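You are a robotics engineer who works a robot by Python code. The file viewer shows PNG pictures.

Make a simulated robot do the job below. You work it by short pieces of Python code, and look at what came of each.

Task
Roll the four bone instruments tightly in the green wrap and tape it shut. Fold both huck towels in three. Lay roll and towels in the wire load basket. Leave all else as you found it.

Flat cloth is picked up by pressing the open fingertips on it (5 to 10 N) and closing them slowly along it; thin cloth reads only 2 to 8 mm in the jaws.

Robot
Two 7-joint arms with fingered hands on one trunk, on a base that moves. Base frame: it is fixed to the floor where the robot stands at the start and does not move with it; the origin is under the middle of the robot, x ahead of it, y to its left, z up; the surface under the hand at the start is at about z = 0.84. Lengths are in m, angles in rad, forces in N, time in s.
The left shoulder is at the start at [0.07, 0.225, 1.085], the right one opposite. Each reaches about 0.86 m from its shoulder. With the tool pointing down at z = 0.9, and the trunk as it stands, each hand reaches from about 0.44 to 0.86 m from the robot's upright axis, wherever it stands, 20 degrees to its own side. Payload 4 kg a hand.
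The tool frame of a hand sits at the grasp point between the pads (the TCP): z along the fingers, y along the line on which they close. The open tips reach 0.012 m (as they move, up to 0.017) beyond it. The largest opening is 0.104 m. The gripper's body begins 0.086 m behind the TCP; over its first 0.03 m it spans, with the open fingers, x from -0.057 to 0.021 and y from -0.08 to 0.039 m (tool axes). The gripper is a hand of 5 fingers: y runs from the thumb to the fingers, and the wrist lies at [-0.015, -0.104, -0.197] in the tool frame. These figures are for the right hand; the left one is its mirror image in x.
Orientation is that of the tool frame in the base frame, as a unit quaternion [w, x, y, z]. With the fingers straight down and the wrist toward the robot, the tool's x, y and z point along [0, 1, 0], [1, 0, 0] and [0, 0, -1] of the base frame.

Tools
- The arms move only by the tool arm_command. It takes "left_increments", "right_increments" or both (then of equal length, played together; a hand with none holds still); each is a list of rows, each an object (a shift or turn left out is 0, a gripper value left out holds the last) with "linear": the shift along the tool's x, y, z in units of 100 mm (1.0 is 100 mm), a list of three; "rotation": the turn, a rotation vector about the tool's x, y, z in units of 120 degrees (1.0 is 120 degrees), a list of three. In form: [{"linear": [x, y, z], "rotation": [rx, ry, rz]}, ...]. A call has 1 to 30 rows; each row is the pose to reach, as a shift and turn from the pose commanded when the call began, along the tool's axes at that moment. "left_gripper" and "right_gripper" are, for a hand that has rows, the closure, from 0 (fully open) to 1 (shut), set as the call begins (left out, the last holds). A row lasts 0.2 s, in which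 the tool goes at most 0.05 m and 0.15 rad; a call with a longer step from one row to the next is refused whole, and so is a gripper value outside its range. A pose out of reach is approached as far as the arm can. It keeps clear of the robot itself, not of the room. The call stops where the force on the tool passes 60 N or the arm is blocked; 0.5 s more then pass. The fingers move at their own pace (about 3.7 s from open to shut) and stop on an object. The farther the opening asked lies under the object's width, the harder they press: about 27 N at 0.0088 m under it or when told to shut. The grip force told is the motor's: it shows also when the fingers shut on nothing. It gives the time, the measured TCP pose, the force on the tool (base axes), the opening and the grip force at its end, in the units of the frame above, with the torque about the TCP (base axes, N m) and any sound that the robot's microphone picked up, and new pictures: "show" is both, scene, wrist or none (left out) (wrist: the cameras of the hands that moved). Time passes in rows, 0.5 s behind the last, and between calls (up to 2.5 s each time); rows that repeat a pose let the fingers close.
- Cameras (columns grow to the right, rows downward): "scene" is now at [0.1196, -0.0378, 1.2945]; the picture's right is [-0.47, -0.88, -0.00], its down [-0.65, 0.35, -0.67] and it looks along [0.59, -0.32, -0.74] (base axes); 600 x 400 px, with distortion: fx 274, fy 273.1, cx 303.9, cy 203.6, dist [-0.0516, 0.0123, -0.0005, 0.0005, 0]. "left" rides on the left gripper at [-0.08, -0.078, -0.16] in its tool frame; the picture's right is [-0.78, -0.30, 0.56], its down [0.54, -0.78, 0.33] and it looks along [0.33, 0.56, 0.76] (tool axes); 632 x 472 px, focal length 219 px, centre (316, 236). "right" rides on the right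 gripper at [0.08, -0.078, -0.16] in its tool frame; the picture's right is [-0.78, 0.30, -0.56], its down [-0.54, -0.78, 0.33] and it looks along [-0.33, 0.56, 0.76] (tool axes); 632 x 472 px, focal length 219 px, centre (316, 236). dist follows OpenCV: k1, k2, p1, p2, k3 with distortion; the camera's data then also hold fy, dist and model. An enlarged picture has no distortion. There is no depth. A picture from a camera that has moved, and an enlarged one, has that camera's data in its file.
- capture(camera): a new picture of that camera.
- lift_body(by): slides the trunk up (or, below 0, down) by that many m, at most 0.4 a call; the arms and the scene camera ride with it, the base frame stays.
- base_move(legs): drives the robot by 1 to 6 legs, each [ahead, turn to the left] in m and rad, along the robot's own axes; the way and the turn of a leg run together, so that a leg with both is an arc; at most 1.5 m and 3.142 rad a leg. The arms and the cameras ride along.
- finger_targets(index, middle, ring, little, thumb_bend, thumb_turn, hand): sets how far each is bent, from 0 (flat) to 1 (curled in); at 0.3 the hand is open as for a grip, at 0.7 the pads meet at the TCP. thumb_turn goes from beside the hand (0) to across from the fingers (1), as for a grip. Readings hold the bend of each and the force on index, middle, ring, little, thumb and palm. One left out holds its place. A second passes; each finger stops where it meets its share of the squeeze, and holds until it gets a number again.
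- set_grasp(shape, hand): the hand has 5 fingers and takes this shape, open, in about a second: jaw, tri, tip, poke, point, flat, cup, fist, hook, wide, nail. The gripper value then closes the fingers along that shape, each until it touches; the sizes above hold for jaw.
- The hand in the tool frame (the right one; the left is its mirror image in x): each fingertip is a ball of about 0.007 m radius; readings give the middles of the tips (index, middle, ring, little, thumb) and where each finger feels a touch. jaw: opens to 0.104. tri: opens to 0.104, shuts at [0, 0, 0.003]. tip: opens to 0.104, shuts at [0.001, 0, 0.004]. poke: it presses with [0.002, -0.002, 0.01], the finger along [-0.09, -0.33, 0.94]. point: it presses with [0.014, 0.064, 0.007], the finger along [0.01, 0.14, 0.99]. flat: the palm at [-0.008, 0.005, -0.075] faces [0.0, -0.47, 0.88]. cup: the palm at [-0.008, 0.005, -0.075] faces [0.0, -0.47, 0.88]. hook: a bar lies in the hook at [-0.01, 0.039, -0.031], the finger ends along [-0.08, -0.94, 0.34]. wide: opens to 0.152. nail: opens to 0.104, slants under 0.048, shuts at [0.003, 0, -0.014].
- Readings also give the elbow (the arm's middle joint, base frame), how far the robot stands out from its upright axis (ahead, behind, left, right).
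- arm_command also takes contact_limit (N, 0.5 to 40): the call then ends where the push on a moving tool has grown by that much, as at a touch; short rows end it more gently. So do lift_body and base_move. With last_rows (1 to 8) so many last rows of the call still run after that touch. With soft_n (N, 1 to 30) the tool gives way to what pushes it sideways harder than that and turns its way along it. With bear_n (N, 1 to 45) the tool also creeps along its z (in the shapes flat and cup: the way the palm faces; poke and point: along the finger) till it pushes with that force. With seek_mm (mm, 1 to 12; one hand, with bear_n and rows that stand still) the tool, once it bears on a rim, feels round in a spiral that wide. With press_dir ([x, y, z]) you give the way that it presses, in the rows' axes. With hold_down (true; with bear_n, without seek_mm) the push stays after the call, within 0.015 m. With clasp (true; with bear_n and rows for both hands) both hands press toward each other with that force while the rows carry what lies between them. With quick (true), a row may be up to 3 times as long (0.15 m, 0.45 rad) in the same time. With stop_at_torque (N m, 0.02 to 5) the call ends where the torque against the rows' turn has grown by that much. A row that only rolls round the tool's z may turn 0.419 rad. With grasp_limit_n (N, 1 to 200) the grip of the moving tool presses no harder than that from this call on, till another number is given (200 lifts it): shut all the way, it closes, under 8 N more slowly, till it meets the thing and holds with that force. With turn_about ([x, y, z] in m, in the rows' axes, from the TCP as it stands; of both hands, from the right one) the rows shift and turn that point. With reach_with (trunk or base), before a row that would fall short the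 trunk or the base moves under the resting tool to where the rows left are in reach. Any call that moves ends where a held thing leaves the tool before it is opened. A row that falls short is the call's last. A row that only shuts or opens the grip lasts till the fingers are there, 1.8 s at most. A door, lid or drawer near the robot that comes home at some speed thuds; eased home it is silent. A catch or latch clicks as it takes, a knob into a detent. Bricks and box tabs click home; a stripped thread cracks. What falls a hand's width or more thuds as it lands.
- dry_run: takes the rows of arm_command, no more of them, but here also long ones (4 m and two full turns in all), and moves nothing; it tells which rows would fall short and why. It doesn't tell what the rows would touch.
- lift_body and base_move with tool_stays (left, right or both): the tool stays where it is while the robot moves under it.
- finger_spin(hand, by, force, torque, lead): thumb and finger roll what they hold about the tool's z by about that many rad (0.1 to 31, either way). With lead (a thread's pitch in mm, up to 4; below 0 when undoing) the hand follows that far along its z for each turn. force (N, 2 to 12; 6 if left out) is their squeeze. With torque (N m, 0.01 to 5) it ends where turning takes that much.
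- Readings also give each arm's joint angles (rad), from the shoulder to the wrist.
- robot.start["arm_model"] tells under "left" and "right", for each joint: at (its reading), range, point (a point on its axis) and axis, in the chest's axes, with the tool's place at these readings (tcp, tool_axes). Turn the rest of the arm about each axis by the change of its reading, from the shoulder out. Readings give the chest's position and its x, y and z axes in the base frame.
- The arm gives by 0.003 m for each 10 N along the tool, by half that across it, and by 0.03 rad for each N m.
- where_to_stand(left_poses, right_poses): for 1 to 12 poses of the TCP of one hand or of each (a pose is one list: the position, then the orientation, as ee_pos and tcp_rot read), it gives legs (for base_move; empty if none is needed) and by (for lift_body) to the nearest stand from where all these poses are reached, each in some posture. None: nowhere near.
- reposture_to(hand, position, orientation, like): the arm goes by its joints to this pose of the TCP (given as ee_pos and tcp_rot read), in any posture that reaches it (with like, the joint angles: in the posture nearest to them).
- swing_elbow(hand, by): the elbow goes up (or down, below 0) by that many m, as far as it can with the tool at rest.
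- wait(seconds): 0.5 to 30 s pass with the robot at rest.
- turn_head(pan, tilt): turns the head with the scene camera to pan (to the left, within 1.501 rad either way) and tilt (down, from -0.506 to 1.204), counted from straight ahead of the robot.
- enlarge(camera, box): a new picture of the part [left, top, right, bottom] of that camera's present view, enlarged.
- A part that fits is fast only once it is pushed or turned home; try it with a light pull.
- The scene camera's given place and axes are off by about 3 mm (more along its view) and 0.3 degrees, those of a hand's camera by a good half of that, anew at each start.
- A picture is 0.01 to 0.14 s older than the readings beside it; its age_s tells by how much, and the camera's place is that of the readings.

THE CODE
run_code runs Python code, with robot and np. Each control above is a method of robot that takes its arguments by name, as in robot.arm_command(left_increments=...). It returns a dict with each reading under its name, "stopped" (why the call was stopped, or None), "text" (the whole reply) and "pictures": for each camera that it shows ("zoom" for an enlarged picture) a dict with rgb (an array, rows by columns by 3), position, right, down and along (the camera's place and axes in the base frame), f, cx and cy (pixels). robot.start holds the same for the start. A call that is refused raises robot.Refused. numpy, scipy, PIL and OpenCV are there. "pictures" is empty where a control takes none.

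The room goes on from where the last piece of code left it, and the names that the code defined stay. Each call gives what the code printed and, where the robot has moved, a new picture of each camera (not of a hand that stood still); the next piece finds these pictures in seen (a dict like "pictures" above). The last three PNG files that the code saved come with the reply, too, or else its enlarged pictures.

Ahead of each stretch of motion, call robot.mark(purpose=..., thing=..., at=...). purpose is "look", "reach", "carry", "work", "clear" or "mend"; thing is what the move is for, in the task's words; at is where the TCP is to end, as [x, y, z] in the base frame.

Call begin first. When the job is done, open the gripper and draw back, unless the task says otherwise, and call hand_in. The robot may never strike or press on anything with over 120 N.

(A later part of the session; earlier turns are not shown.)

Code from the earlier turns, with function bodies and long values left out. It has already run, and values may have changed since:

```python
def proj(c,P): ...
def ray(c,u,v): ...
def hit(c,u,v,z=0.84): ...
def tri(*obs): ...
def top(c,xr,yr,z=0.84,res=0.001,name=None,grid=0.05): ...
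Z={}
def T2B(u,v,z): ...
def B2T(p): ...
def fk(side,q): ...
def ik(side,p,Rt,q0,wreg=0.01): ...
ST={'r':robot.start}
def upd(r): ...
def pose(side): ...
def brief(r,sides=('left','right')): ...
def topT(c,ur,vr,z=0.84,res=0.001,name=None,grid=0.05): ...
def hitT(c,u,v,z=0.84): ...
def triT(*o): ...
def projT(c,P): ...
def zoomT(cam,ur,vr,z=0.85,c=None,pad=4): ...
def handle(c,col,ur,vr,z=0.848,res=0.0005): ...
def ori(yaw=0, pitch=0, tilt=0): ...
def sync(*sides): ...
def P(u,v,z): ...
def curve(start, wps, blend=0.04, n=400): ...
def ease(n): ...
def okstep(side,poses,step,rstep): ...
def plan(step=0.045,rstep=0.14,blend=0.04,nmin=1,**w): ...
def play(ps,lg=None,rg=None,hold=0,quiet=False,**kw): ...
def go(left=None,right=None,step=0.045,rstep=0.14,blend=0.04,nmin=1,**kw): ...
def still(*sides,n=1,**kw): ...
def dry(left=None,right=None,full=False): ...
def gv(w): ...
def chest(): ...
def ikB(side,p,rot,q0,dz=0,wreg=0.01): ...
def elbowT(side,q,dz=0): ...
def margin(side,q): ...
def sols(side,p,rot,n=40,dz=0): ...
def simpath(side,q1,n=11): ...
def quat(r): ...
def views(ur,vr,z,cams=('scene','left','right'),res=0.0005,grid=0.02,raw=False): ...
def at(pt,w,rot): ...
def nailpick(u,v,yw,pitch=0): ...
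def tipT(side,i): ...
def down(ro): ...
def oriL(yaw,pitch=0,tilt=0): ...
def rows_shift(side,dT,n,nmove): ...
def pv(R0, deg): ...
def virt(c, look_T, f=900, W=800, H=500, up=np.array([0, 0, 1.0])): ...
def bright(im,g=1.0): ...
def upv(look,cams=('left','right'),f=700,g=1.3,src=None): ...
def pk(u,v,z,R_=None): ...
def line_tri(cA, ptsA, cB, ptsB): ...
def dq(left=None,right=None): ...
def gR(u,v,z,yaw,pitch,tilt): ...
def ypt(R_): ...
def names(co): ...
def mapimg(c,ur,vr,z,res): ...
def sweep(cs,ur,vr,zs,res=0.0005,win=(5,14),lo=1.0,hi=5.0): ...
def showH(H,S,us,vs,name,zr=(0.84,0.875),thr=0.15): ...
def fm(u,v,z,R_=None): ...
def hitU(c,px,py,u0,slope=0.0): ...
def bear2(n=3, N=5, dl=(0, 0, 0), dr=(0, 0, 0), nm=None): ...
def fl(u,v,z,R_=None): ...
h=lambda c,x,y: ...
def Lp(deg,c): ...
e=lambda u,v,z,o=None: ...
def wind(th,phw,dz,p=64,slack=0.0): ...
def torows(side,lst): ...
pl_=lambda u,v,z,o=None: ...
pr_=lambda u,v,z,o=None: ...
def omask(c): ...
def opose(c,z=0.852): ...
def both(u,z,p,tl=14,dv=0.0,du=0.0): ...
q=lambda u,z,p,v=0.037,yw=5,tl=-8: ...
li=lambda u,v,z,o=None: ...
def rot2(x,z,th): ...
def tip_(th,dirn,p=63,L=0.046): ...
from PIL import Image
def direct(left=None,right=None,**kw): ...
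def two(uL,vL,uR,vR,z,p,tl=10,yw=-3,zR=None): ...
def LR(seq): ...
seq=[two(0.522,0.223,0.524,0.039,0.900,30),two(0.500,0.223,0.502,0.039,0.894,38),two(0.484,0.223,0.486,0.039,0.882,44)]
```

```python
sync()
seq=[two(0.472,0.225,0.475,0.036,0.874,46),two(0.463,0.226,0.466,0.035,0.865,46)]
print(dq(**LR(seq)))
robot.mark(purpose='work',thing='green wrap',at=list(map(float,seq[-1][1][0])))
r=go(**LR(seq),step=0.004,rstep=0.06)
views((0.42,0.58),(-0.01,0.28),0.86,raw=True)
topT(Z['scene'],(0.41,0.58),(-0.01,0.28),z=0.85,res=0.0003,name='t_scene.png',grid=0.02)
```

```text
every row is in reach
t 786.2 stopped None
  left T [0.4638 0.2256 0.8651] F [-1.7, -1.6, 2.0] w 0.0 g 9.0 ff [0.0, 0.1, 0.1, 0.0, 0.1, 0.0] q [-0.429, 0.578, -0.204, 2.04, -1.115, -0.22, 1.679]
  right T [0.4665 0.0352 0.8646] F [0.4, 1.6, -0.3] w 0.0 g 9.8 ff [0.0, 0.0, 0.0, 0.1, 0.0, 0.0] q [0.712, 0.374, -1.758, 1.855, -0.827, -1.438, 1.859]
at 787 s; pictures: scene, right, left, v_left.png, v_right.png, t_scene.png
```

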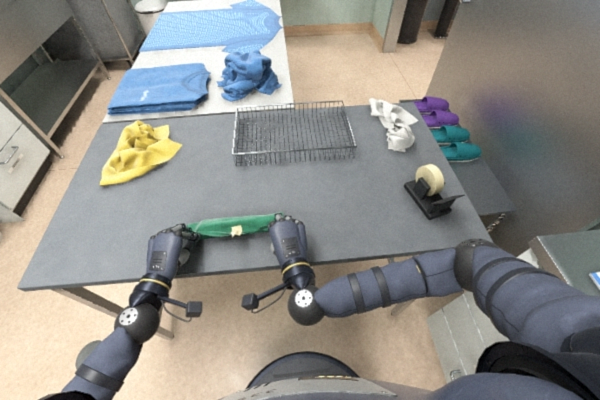

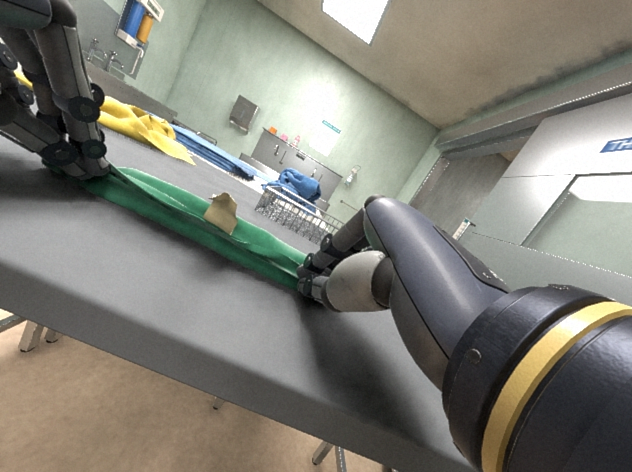

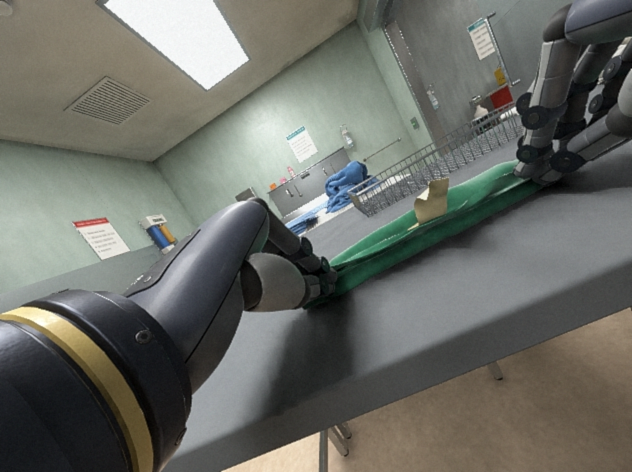

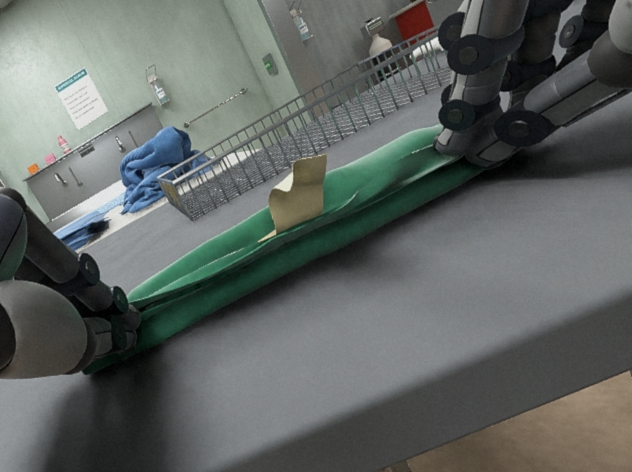

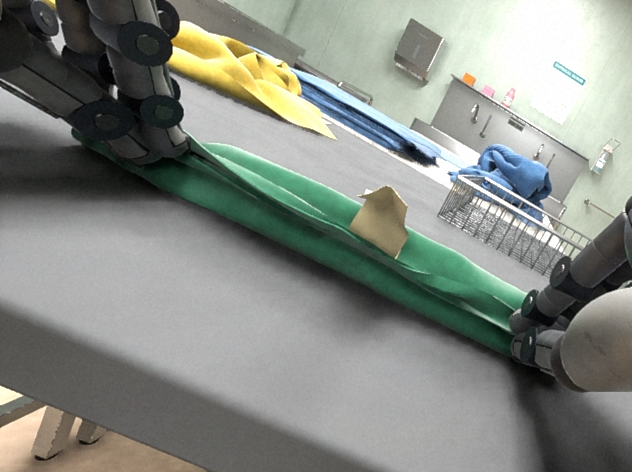

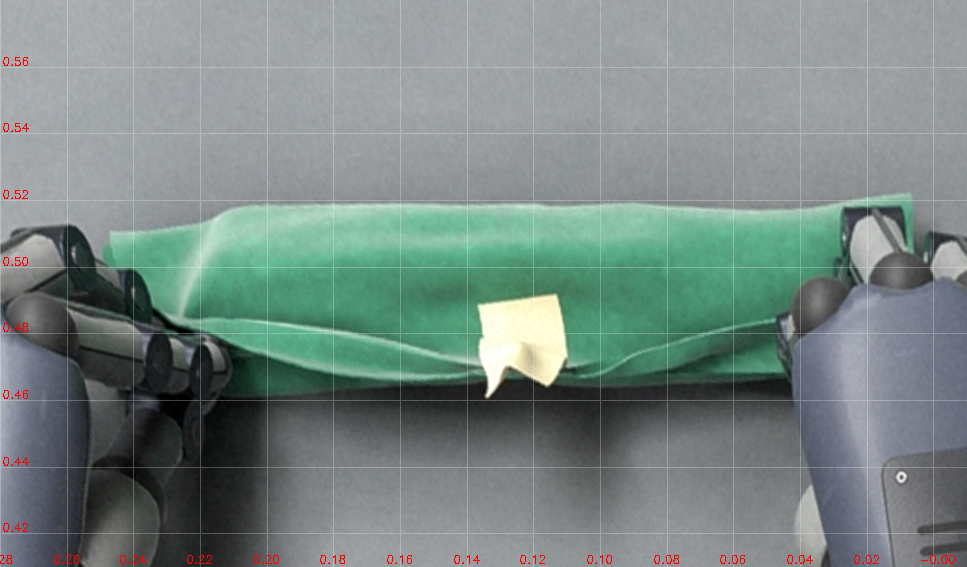

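```python
sync()
robot.mark(purpose='reach',thing='tape',at=list(map(float,P(0.492,0.126,0.915))))
r=still('left',n=3,lg=gv(0.013))
path=[(P(0.440,0.229,0.870),ori(-3,46,10)),(P(0.440,0.215,0.910),ori(-3,30,10)),(P(0.480,0.150,0.925),ori(-2,8,6)),(P(0.492,0.126,0.915),ori(0,2,4))]
print(dq(left=path))
r=go(left=path,step=0.018,rstep=0.10,lg=gv(0.060),blend=0.015)
print([np.round(tipT('left',i),4) for i in range(5)])
views((0.42,0.56),(0.02,0.27),0.86,raw=True)
topT(Z['scene'],(0.41,0.58),(-0.01,0.28),z=0.85,res=0.0003,name='t_scene.png',grid=0.02)
```

```text
t 788.0 stopped None
  left T [0.4636 0.2261 0.8652] F [-1.1, -0.1, 2.4] w 0.0112 g 0.0 ff [0.1, 0.1, 0.0, 0.0, 0.1, 0.1] q [-0.429, 0.579, -0.204, 2.042, -1.115, -0.22, 1.679]
every row is in reach
t 790.8 stopped None
  left T [0.4915 0.125  0.9138] F [-2.8, -0.1, 1.0] w 0.0604 g 0.0 ff [0.1, 0.0, 0.1, 0.0, 0.0, 0.1] q [0.522, 0.604, -0.801, 2.14, 0.309, -1.529, 0.969]
[array([0.5284, 0.1184, 0.9113]), array([0.5285, 0.1353, 0.909 ]), array([0.5309, 0.1528, 0.9124]), array([0.5314, 0.1685, 0.9246]), array([0.4538, 0.1246, 0.909 ])]
at 791 s; pictures: scene, left, v_left.png, v_right.png, t_scene.png
```

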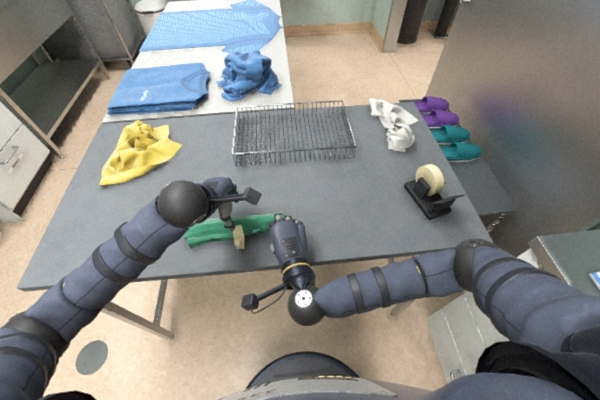

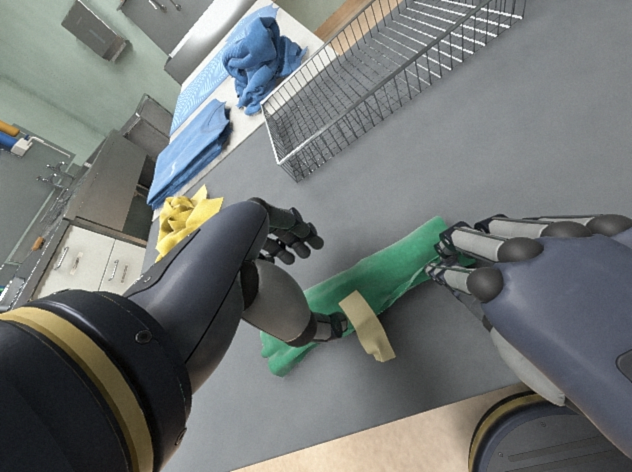

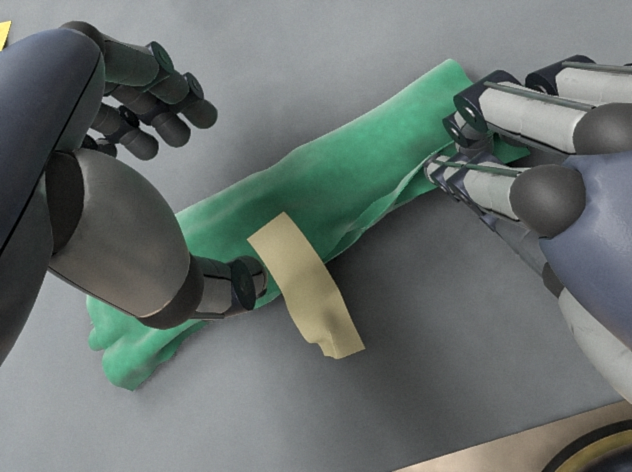

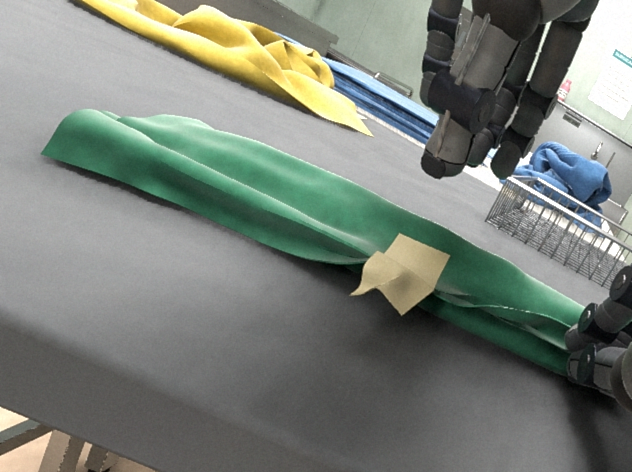

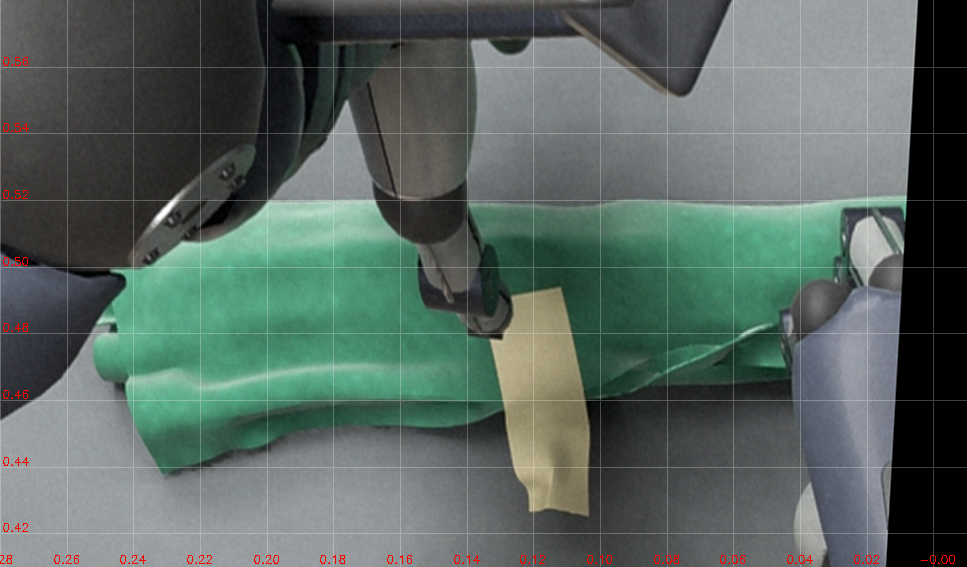

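```python
for n_,a,b in (('end L',(247,239),(399,233)),('end R',(283,211),(451,255)),('root R',(326,266),(434,291)),('tip R',(365,349),(402,316))):
    print(n_,triT((Z['left'],*a),(Z['right'],*b)))
views((0.43,0.50),(0.07,0.17),0.853,raw=True,cams=('right','left'))
```

```text
end L (array([0.48  , 0.1366, 0.8667]), array([0.0006, 0.0006]))
end R (array([0.4837, 0.1131, 0.868 ]), array([0.0002, 0.0002]))
root R (array([0.4546, 0.107 , 0.8603]), array([0.0003, 0.0003]))
tip R (array([0.4194, 0.106 , 0.8623]), array([0.0002, 0.0002]))
at 791 s; pictures: v_right.png, v_left.png
```

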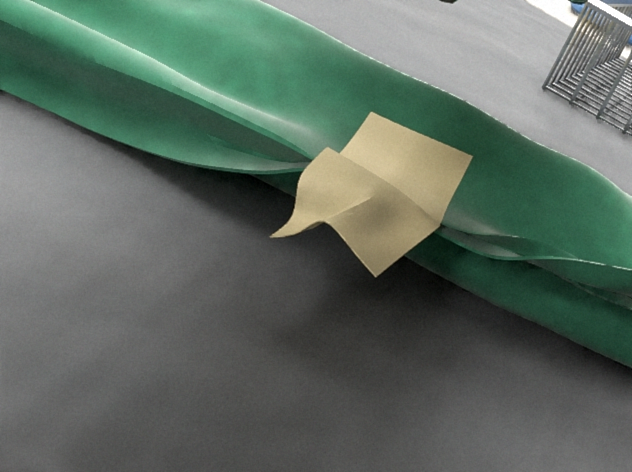

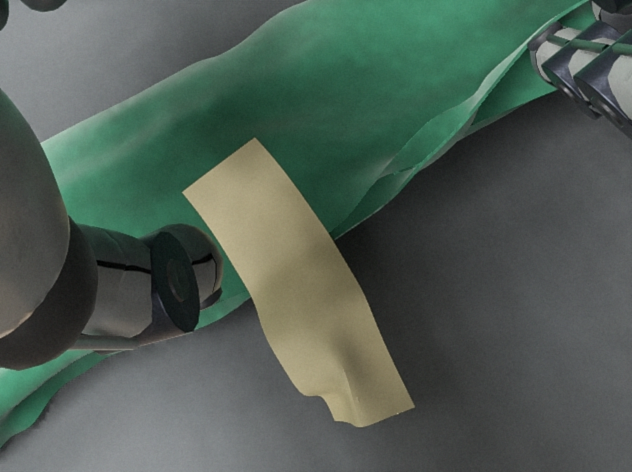

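```python
sync()
o=ori(0,0,4)
robot.mark(purpose='reach',thing='roll',at=list(map(float,P(0.490,0.160,0.854))))
r=go(left=[(P(0.487,0.158,0.895),o),(P(0.486,0.160,0.875),o),(P(0.486,0.160,0.8538),o)],step=0.015,lg=gv(0.066),blend=0.01)
print([np.round(tipT('left',i),4) for i in range(5)])
r=direct(left=[(P(0.487+0.001*k,0.160,0.8538),o) for k in range(5)]+[(P(0.491,0.160,0.8538),o)]*4,lg=gv(0.030),grasp_limit_n=4)
print([np.round(tipT('left',i),4) for i in range(5)])
views((0.41,0.56),(0.02,0.27),0.855,raw=True)
```

```text
t 792.4 stopped None
  left T [0.4857 0.1608 0.8543] F [-1.8, -0.4, 1.0] w 0.0664 g 0.0 ff [0.0, 0.0, 0.0, 0.0, 0.0, 0.0] q [0.394, 0.688, -0.777, 2.061, 0.305, -1.346, 0.953]
[array([0.526 , 0.1551, 0.8502]), array([0.5257, 0.1717, 0.8498]), array([0.5253, 0.189 , 0.8514]), array([0.529 , 0.2053, 0.8637]), array([0.445 , 0.1603, 0.8515])]
t 794.3 stopped None
  left T [0.4905 0.1598 0.8542] F [-3.1, 1.7, 1.5] w 0.0392 g 4.4 ff [0.0, 0.0, 0.0, 0.1, 0.1, 0.0] q [0.405, 0.682, -0.777, 2.044, 0.316, -1.337, 0.937]
  right T [0.4661 0.0351 0.8644] F [-3.0, -0.8, -0.1] w 0.0 g 6.5 ff [0.1, 0.0, 0.0, 0.1, 0.1, 0.1] q [0.71, 0.374, -1.758, 1.855, -0.827, -1.44, 1.859]
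[array([0.5151, 0.1528, 0.8506]), array([0.5144, 0.17  , 0.8492]), array([0.5131, 0.1873, 0.8513]), array([0.511 , 0.2036, 0.863 ]), array([0.4584, 0.1601, 0.8508])]
at 794 s; pictures: scene, left, v_scene.png, v_left.png, v_right.png
```

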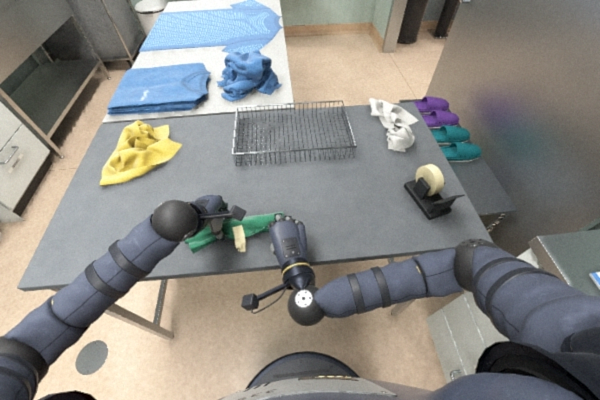

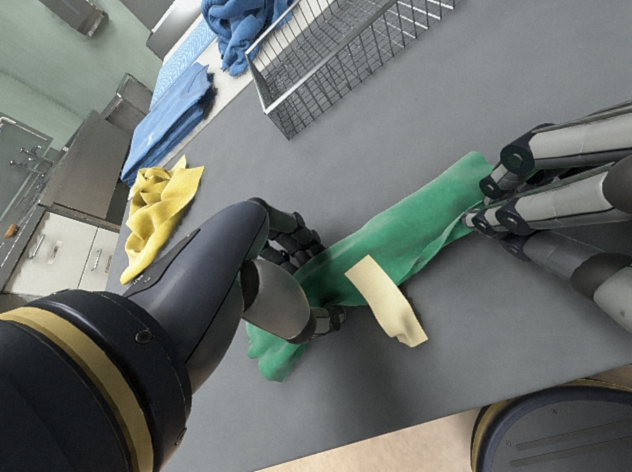

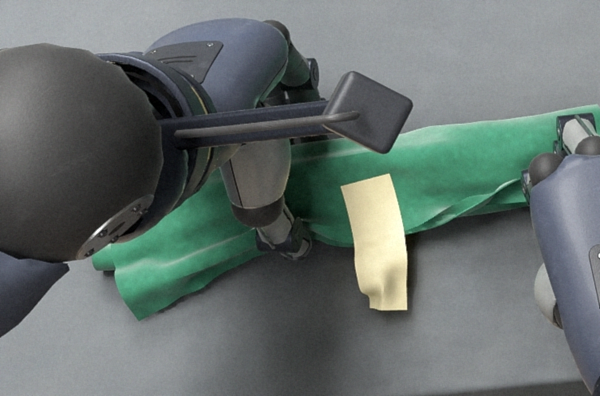

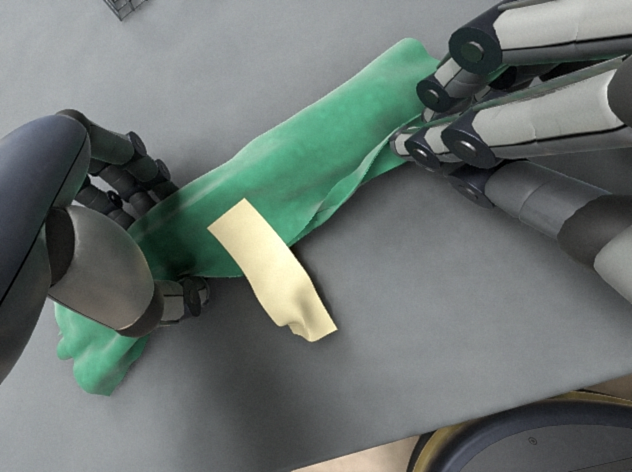

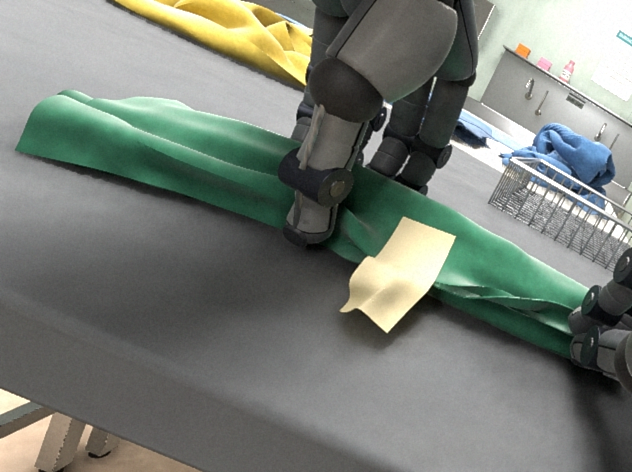

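```python
sync()
oR=ori(3,46,-10)
robot.mark(purpose='carry',thing='roll',at=list(map(float,P(0.563,0.160,0.854))))
r=go(left=[(P(0.563,0.160,0.854),o)],right=[(P(0.5365,0.035,0.8645),oR)],step=0.008)
views((0.47,0.62),(0.0,0.27),0.855,raw=True)
```

```text
t 797.1 stopped None
  left T [0.5633 0.1593 0.8547] F [-1.9, -0.8, 1.0] w 0.0392 g 4.5 ff [0.0, 0.0, 0.1, 0.0, 0.0, 0.1] q [0.553, 0.586, -0.782, 1.789, 0.382, -1.26, 0.833]
  right T [0.5367 0.0348 0.8652] F [-3.8, 0.3, 0.8] w 0.0 g 6.4 ff [0.0, 0.0, 0.0, 0.0, 0.0, 0.0] q [0.784, 0.353, -1.689, 1.693, -0.766, -1.278, 1.92]
at 797 s; pictures: scene, right, left, v_scene.png, v_left.png, v_right.png
```

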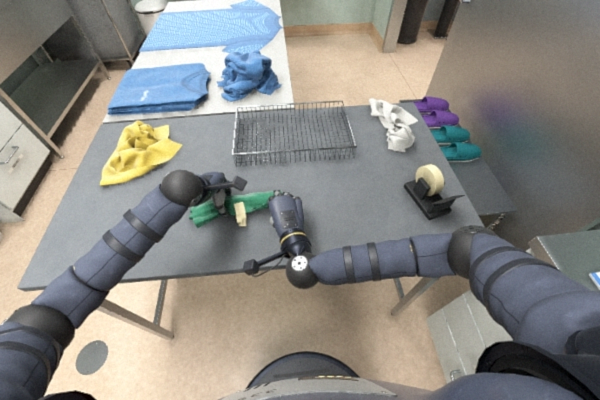

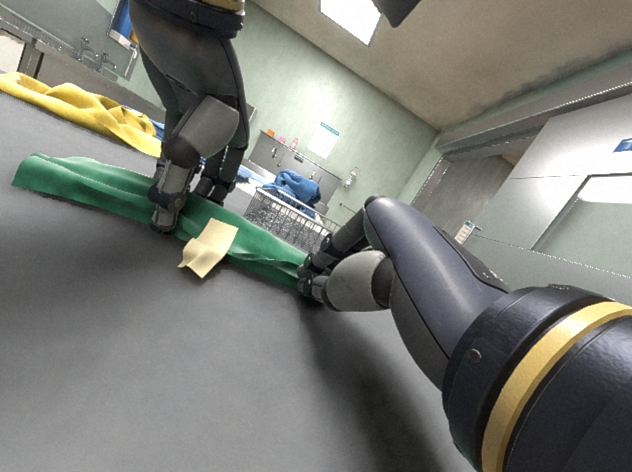

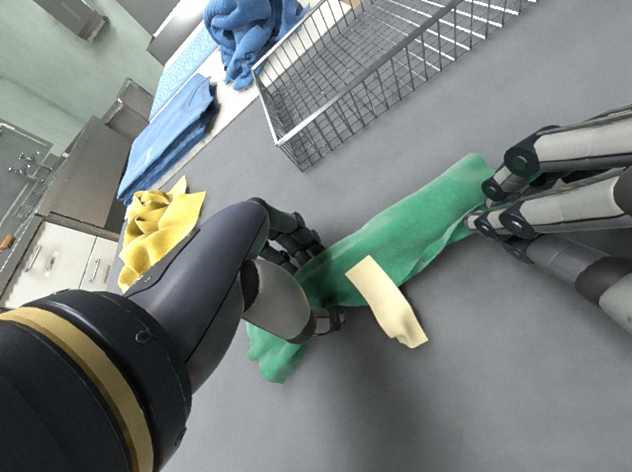

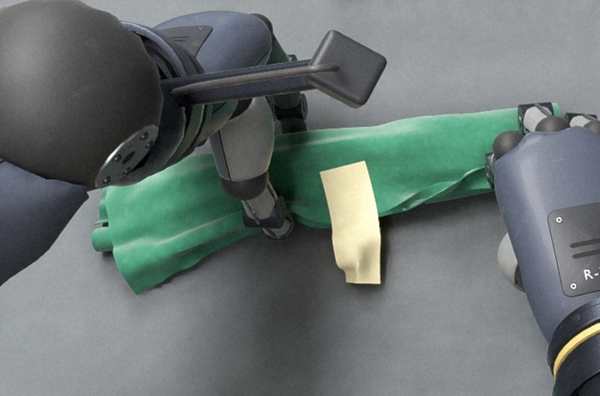

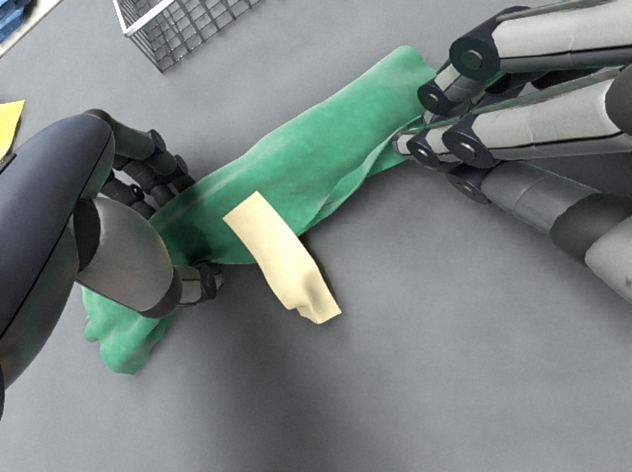

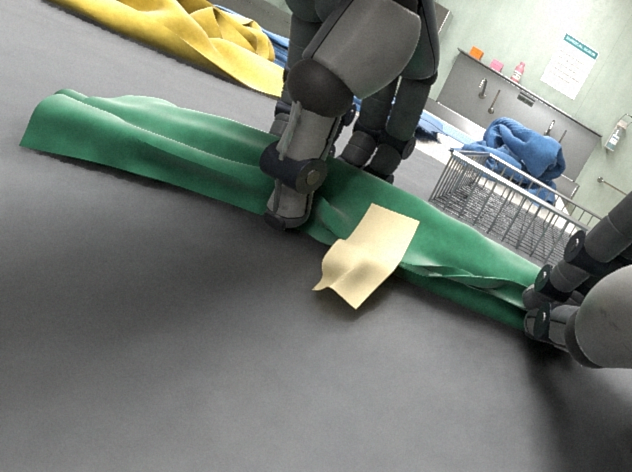

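```python
print('tip R',triT((Z['left'],341,312),(Z['right'],357,308)),'tip L',triT((Z['left'],297,313),(Z['right'],313,290)),'rootR',triT((Z['left'],299,237),(Z['right'],400,263)))
sync()
robot.mark(purpose='reach',thing='tape',at=list(map(float,P(0.500,0.112,0.880))))
r=still('right',n=3,rg=gv(0.013))
path=[(P(0.512,0.033,0.866),oR),(P(0.495,0.050,0.885),ori(8,38,-12)),(P(0.497,0.105,0.885),ori(15,25,-14))]
print(dq(right=path))
r=go(right=path[:1],step=0.012)
views((0.47,0.62),(0.0,0.27),0.855,raw=True)
```

```text
tip R (array([0.4909, 0.1057, 0.8489]), array([0., 0.])) tip L (array([0.4975, 0.1245, 0.8439]), array([0.0004, 0.0004])) rootR (array([0.5261, 0.1054, 0.8566]), array([0.0004, 0.0004]))
t 798.4 stopped None
  right T [0.5368 0.0346 0.8653] F [-3.9, 0.2, 0.7] w 0.0156 g 0.0 ff [0.0, 0.0, 0.0, 0.1, 0.1, 0.0] q [0.785, 0.354, -1.689, 1.695, -0.766, -1.279, 1.918]
every row is in reach
t 799.5 stopped None
  right T [0.5117 0.0334 0.8657] F [-2.0, -0.7, 0.2] w 0.0156 g 0.1 ff [0.0, 0.0, 0.0, 0.1, 0.0, 0.0] q [0.759, 0.365, -1.712, 1.759, -0.784, -1.344, 1.897]
at 799 s; pictures: scene, right, v_scene.png, v_left.png, v_right.png
```

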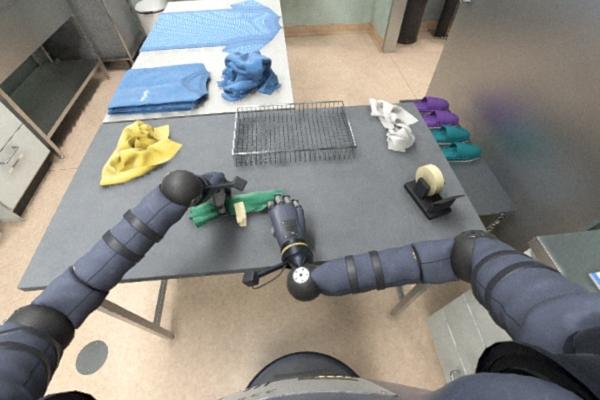

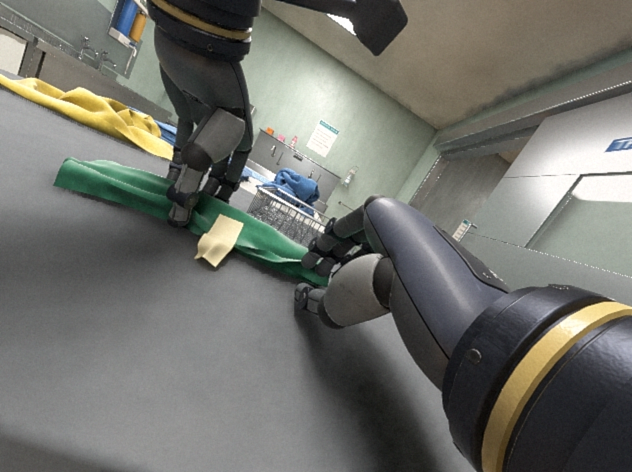

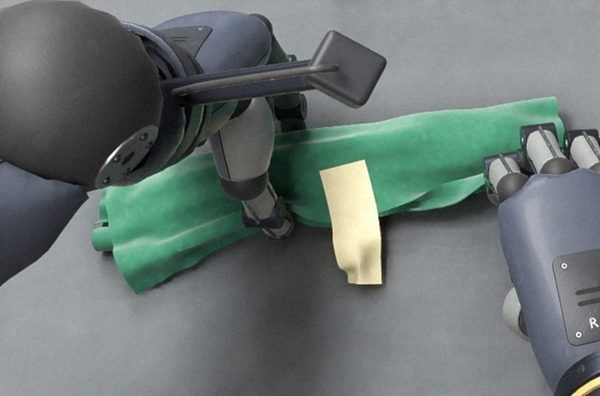

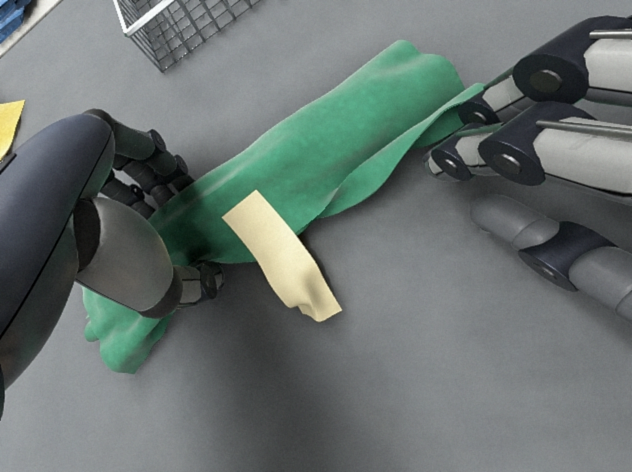

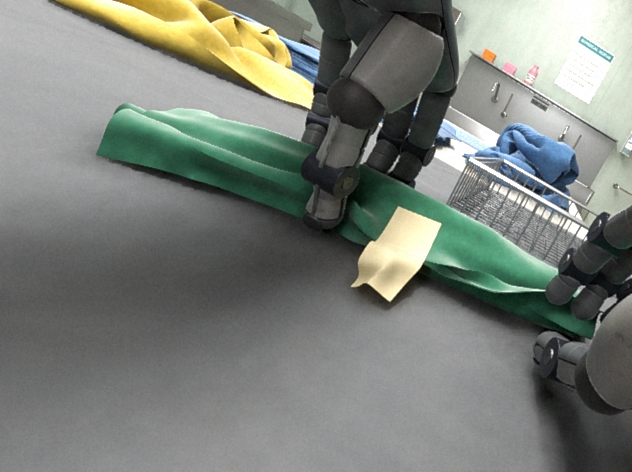

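```python
sync()
o2=ori(12,30,-14)
th=np.array(ST['r']['right_fingertips'][4])
tgt=at(th,P(0.4975,0.113,0.850),o2); 
if isinstance(tgt,tuple): tgt=tgt[0]
tT=B2T(tgt); print(tT)
path=[(P(0.497,0.045,0.880),ori(6,40,-12)),(P(tT[0],0.100,0.882),o2),(P(tT[0],tT[1],0.872),o2),(tgt,o2)]
print(dq(right=path))
robot.mark(purpose='work',thing='tape',at=list(map(float,tgt)))
r=go(right=path,step=0.015,blend=0.01)
r=still('right',n=4,bear_n=6,press_dir=down(o2)); sync()
print([np.round(tipT('right',i),4) for i in (0,1,4)])
views((0.47,0.58),(0.06,0.18),0.85,raw=True,cams=('left','right'))
r=go(right=[(P(tT[0]-0.003,tT[1]-0.01,0.878),o2),(P(tT[0],0.06,0.893),ori(8,25,-12))],step=0.015)
Z0=dict(Z)
views((0.47,0.58),(0.06,0.18),0.85,raw=True,cams=('left','right'))
Image.fromarray(Z0['left']['rgb']).save('pressed.png')
```

```text
[0.5083 0.115  0.8604]
every row is in reach
t 802.0 stopped None
  right T [0.508 0.115 0.862] F [-3.8, -1.0, 5.1] w 0.0156 g 0.1 ff [0.0, 0.1, 0.0, 0.1, 0.0, 0.0] q [0.866, 0.251, -1.649, 1.714, -0.358, -1.107, 1.751]
t 803.3 stopped None
  right T [0.5091 0.115  0.8618] F [-2.1, -0.5, 4.9] w 0.0156 g 0.1 ff [0.2, 0.1, 0.1, 0.1, 0.0, 0.0] q [0.864, 0.251, -1.648, 1.712, -0.36, -1.105, 1.751]
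[array([0.5206, 0.1249, 0.8665]), array([0.5262, 0.1087, 0.863 ]), array([0.4985, 0.113 , 0.8539])]
t 804.9 stopped None
  right T [0.5079 0.0591 0.8908] F [-3.4, 0.0, -0.9] w 0.0156 g 0.1 ff [0.0, 0.1, 0.1, 0.0, 0.0, 0.1] q [0.92, 0.38, -1.593, 1.901, -0.168, -1.229, 1.658]
at 805 s; pictures: scene, right, v_left.png, v_right.png, pressed.png
```

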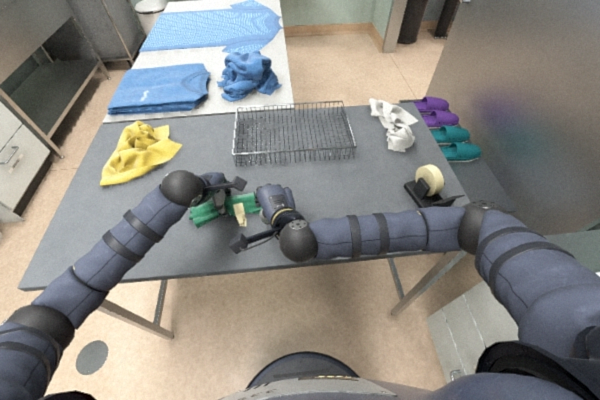

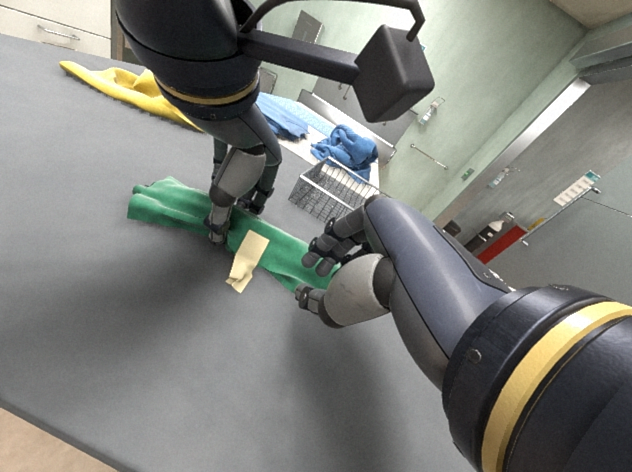

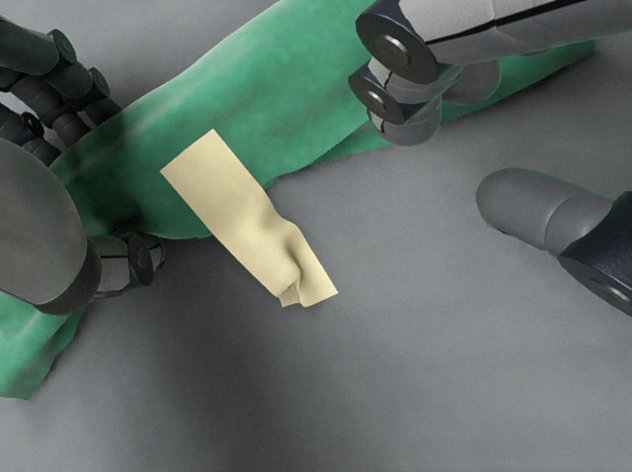

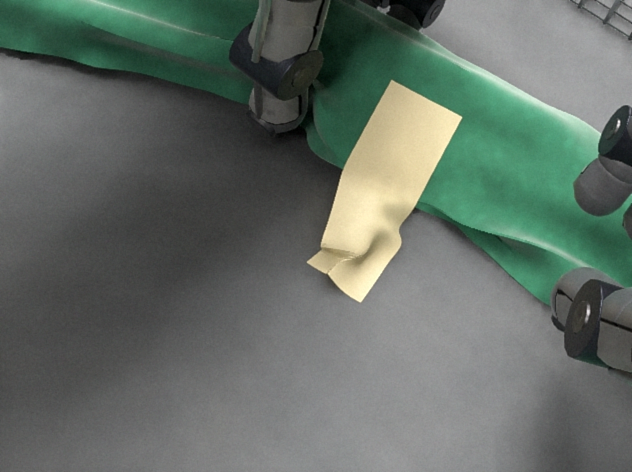

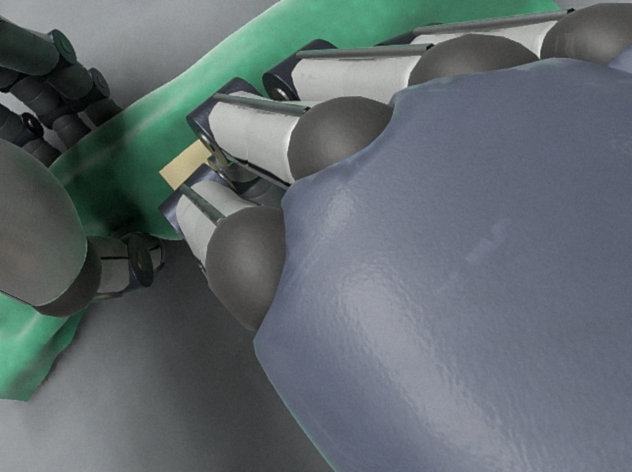

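```python
for n_,a,b in (('tipR',(338,293),(360,302)),('tipL',(282,306),(307,263)),('rootR',(266,190),(415,208)),('rootL',(212,236),(343,170)),('endR',(213,129),(462,117)),('endL',(160,172),(392,81))):
    print(n_,triT((Z['left'],*a),(Z['right'],*b)))
views((0.48,0.545),(0.09,0.145),0.846,raw=True)
```

```text
tipR (array([0.4943, 0.1056, 0.8439]), array([0.0004, 0.0004]))
tipL (array([0.4969, 0.1231, 0.8432]), array([0.0003, 0.0003]))
rootR (array([0.531 , 0.1097, 0.8462]), array([0.0005, 0.0005]))
rootL (array([0.5237, 0.1323, 0.8517]), array([0., 0.]))
endR (array([0.5503, 0.1128, 0.8698]), array([0.0003, 0.0003]))
endL (array([0.5451, 0.1353, 0.8716]), array([0.0004, 0.0004]))
at 805 s; pictures: v_scene.png, v_left.png, v_right.png
```

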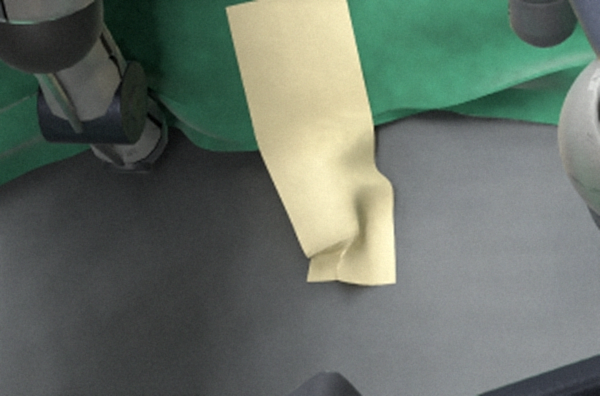

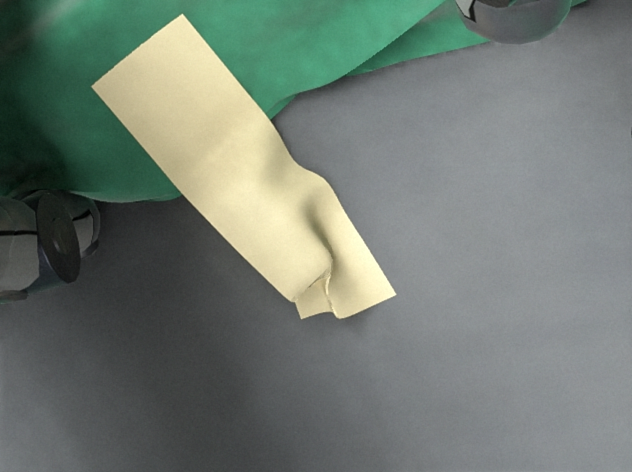

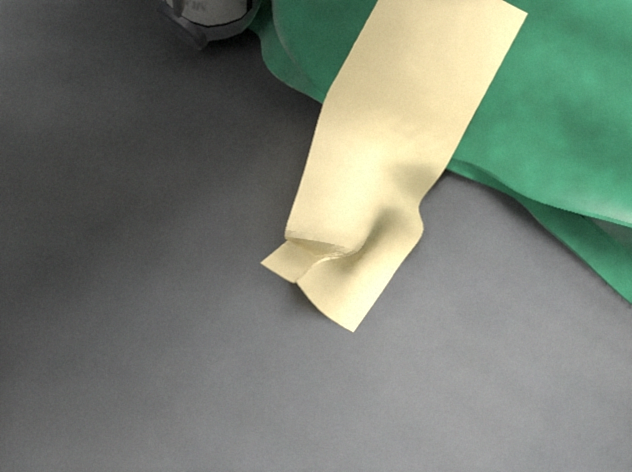

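```python
sync()
oR=ori(3,2,-8)
robot.mark(purpose='reach',thing='roll',at=list(map(float,P(0.560,0.021,0.900))))
r=go(right=[(P(0.535,0.030,0.905),ori(5,12,-10)),(P(0.560,0.021,0.900),oR)],step=0.015,rg=gv(0.050))
views((0.49,0.62),(-0.02,0.10),0.852,raw=True)
for c in ('scene','left','right'):
    topT(Z[c],(0.48,0.62),(-0.02,0.12),z=0.848,res=0.0002,name=f't_{c}.png',grid=0.01)
```

```text
t 806.7 stopped None
  right T [0.5601 0.022  0.8997] F [-4.4, 0.8, -1.3] w 0.0496 g 0.2 ff [0.0, 0.0, 0.0, 0.0, 0.0, 0.0] q [1.101, 0.353, -1.447, 1.691, 0.497, -1.271, 1.4]
at 807 s; pictures: scene, right, t_scene.png, t_left.png, t_right.png
```

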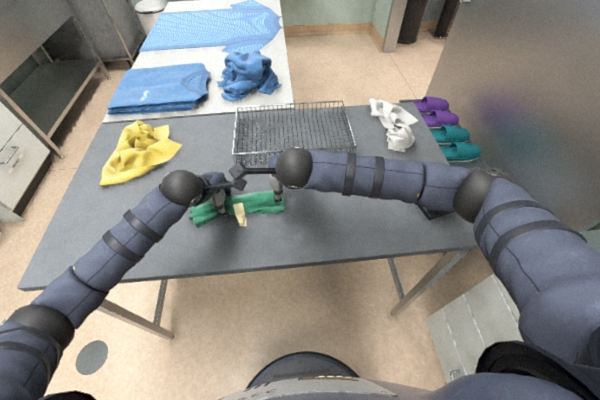

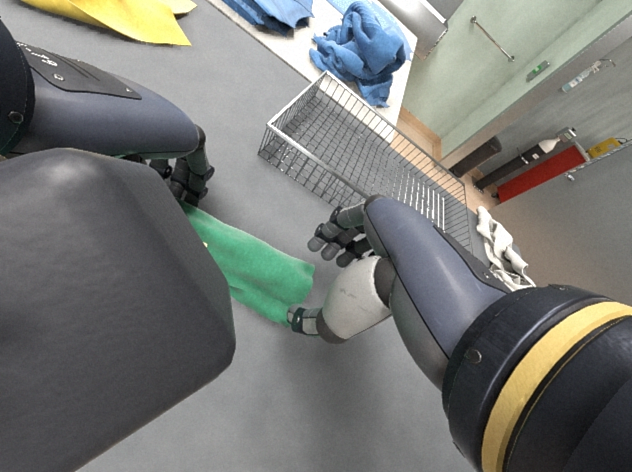

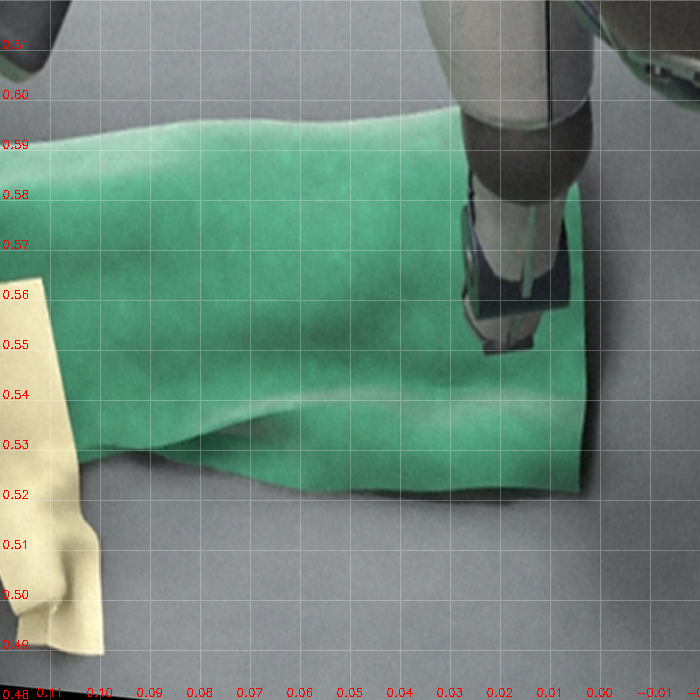

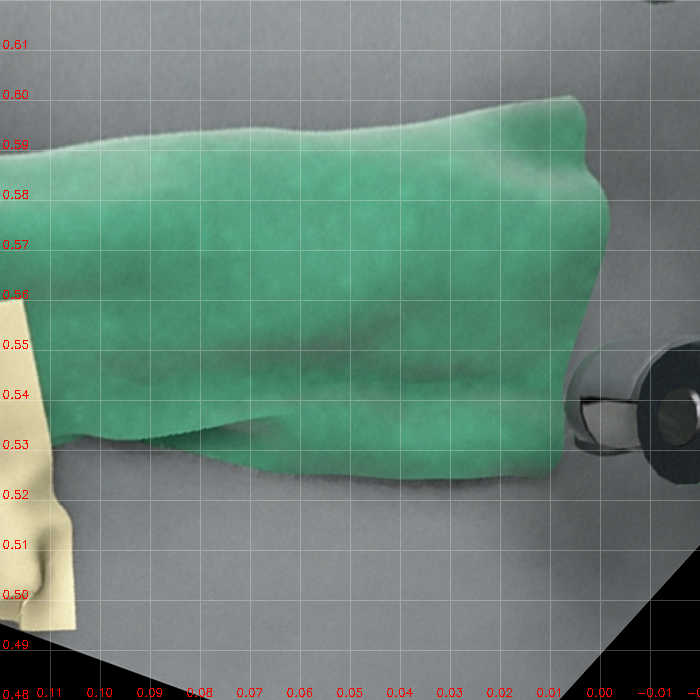

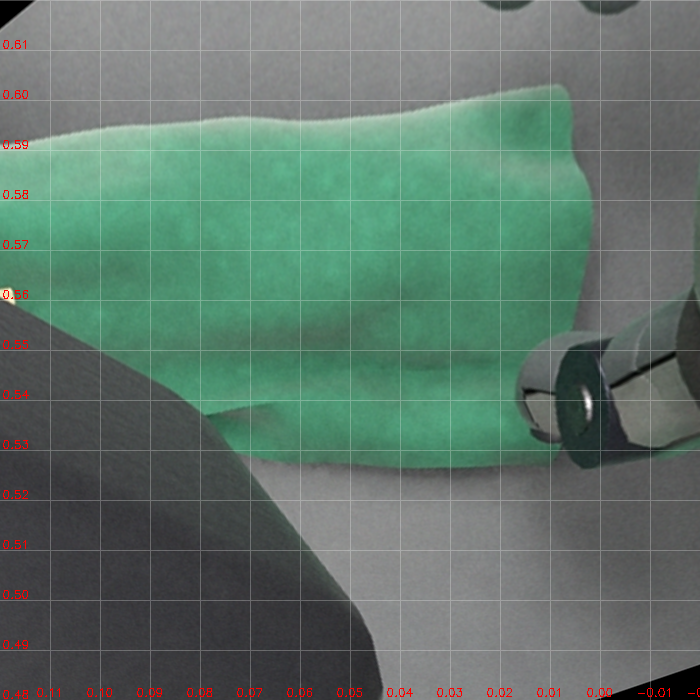

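```python
sync()
robot.mark(purpose='reach',thing='roll',at=list(map(float,P(0.548,0.232,0.900))))
r=still('left',n=2,lg=gv(0.058))
oL=ori(3,2,8)
r=go(left=[(P(0.561,0.165,0.880),ori(0,0,6)),(P(0.555,0.200,0.895),ori(2,1,8)),(P(0.548,0.232,0.900),oL)],step=0.02,blend=0.015)
views((0.47,0.62),(-0.01,0.27),0.852,raw=True)
for c in ('scene','left','right'):
    topT(Z[c],(0.47,0.62),(-0.01,0.28),z=0.848,res=0.0003,name=f't_{c}.png',grid=0.01)
```

```text
t 807.9 stopped None
  left T [0.5634 0.1597 0.8543] F [-1.3, -0.1, 0.5] w 0.0576 g 0.1 ff [0.0, 0.1, 0.0, 0.0, 0.0, 0.1] q [0.553, 0.586, -0.782, 1.791, 0.38, -1.26, 0.833]
t 809.6 stopped None
  left T [0.5476 0.2321 0.9001] F [-2.8, -0.9, -0.3] w 0.0576 g 0.0 ff [0.0, 0.1, 0.0, 0.0, 0.0, 0.0] q [0.478, 0.813, -0.63, 1.941, 0.553, -1.21, 0.845]
at 810 s; pictures: scene, left, t_scene.png, t_left.png, t_right.png
```

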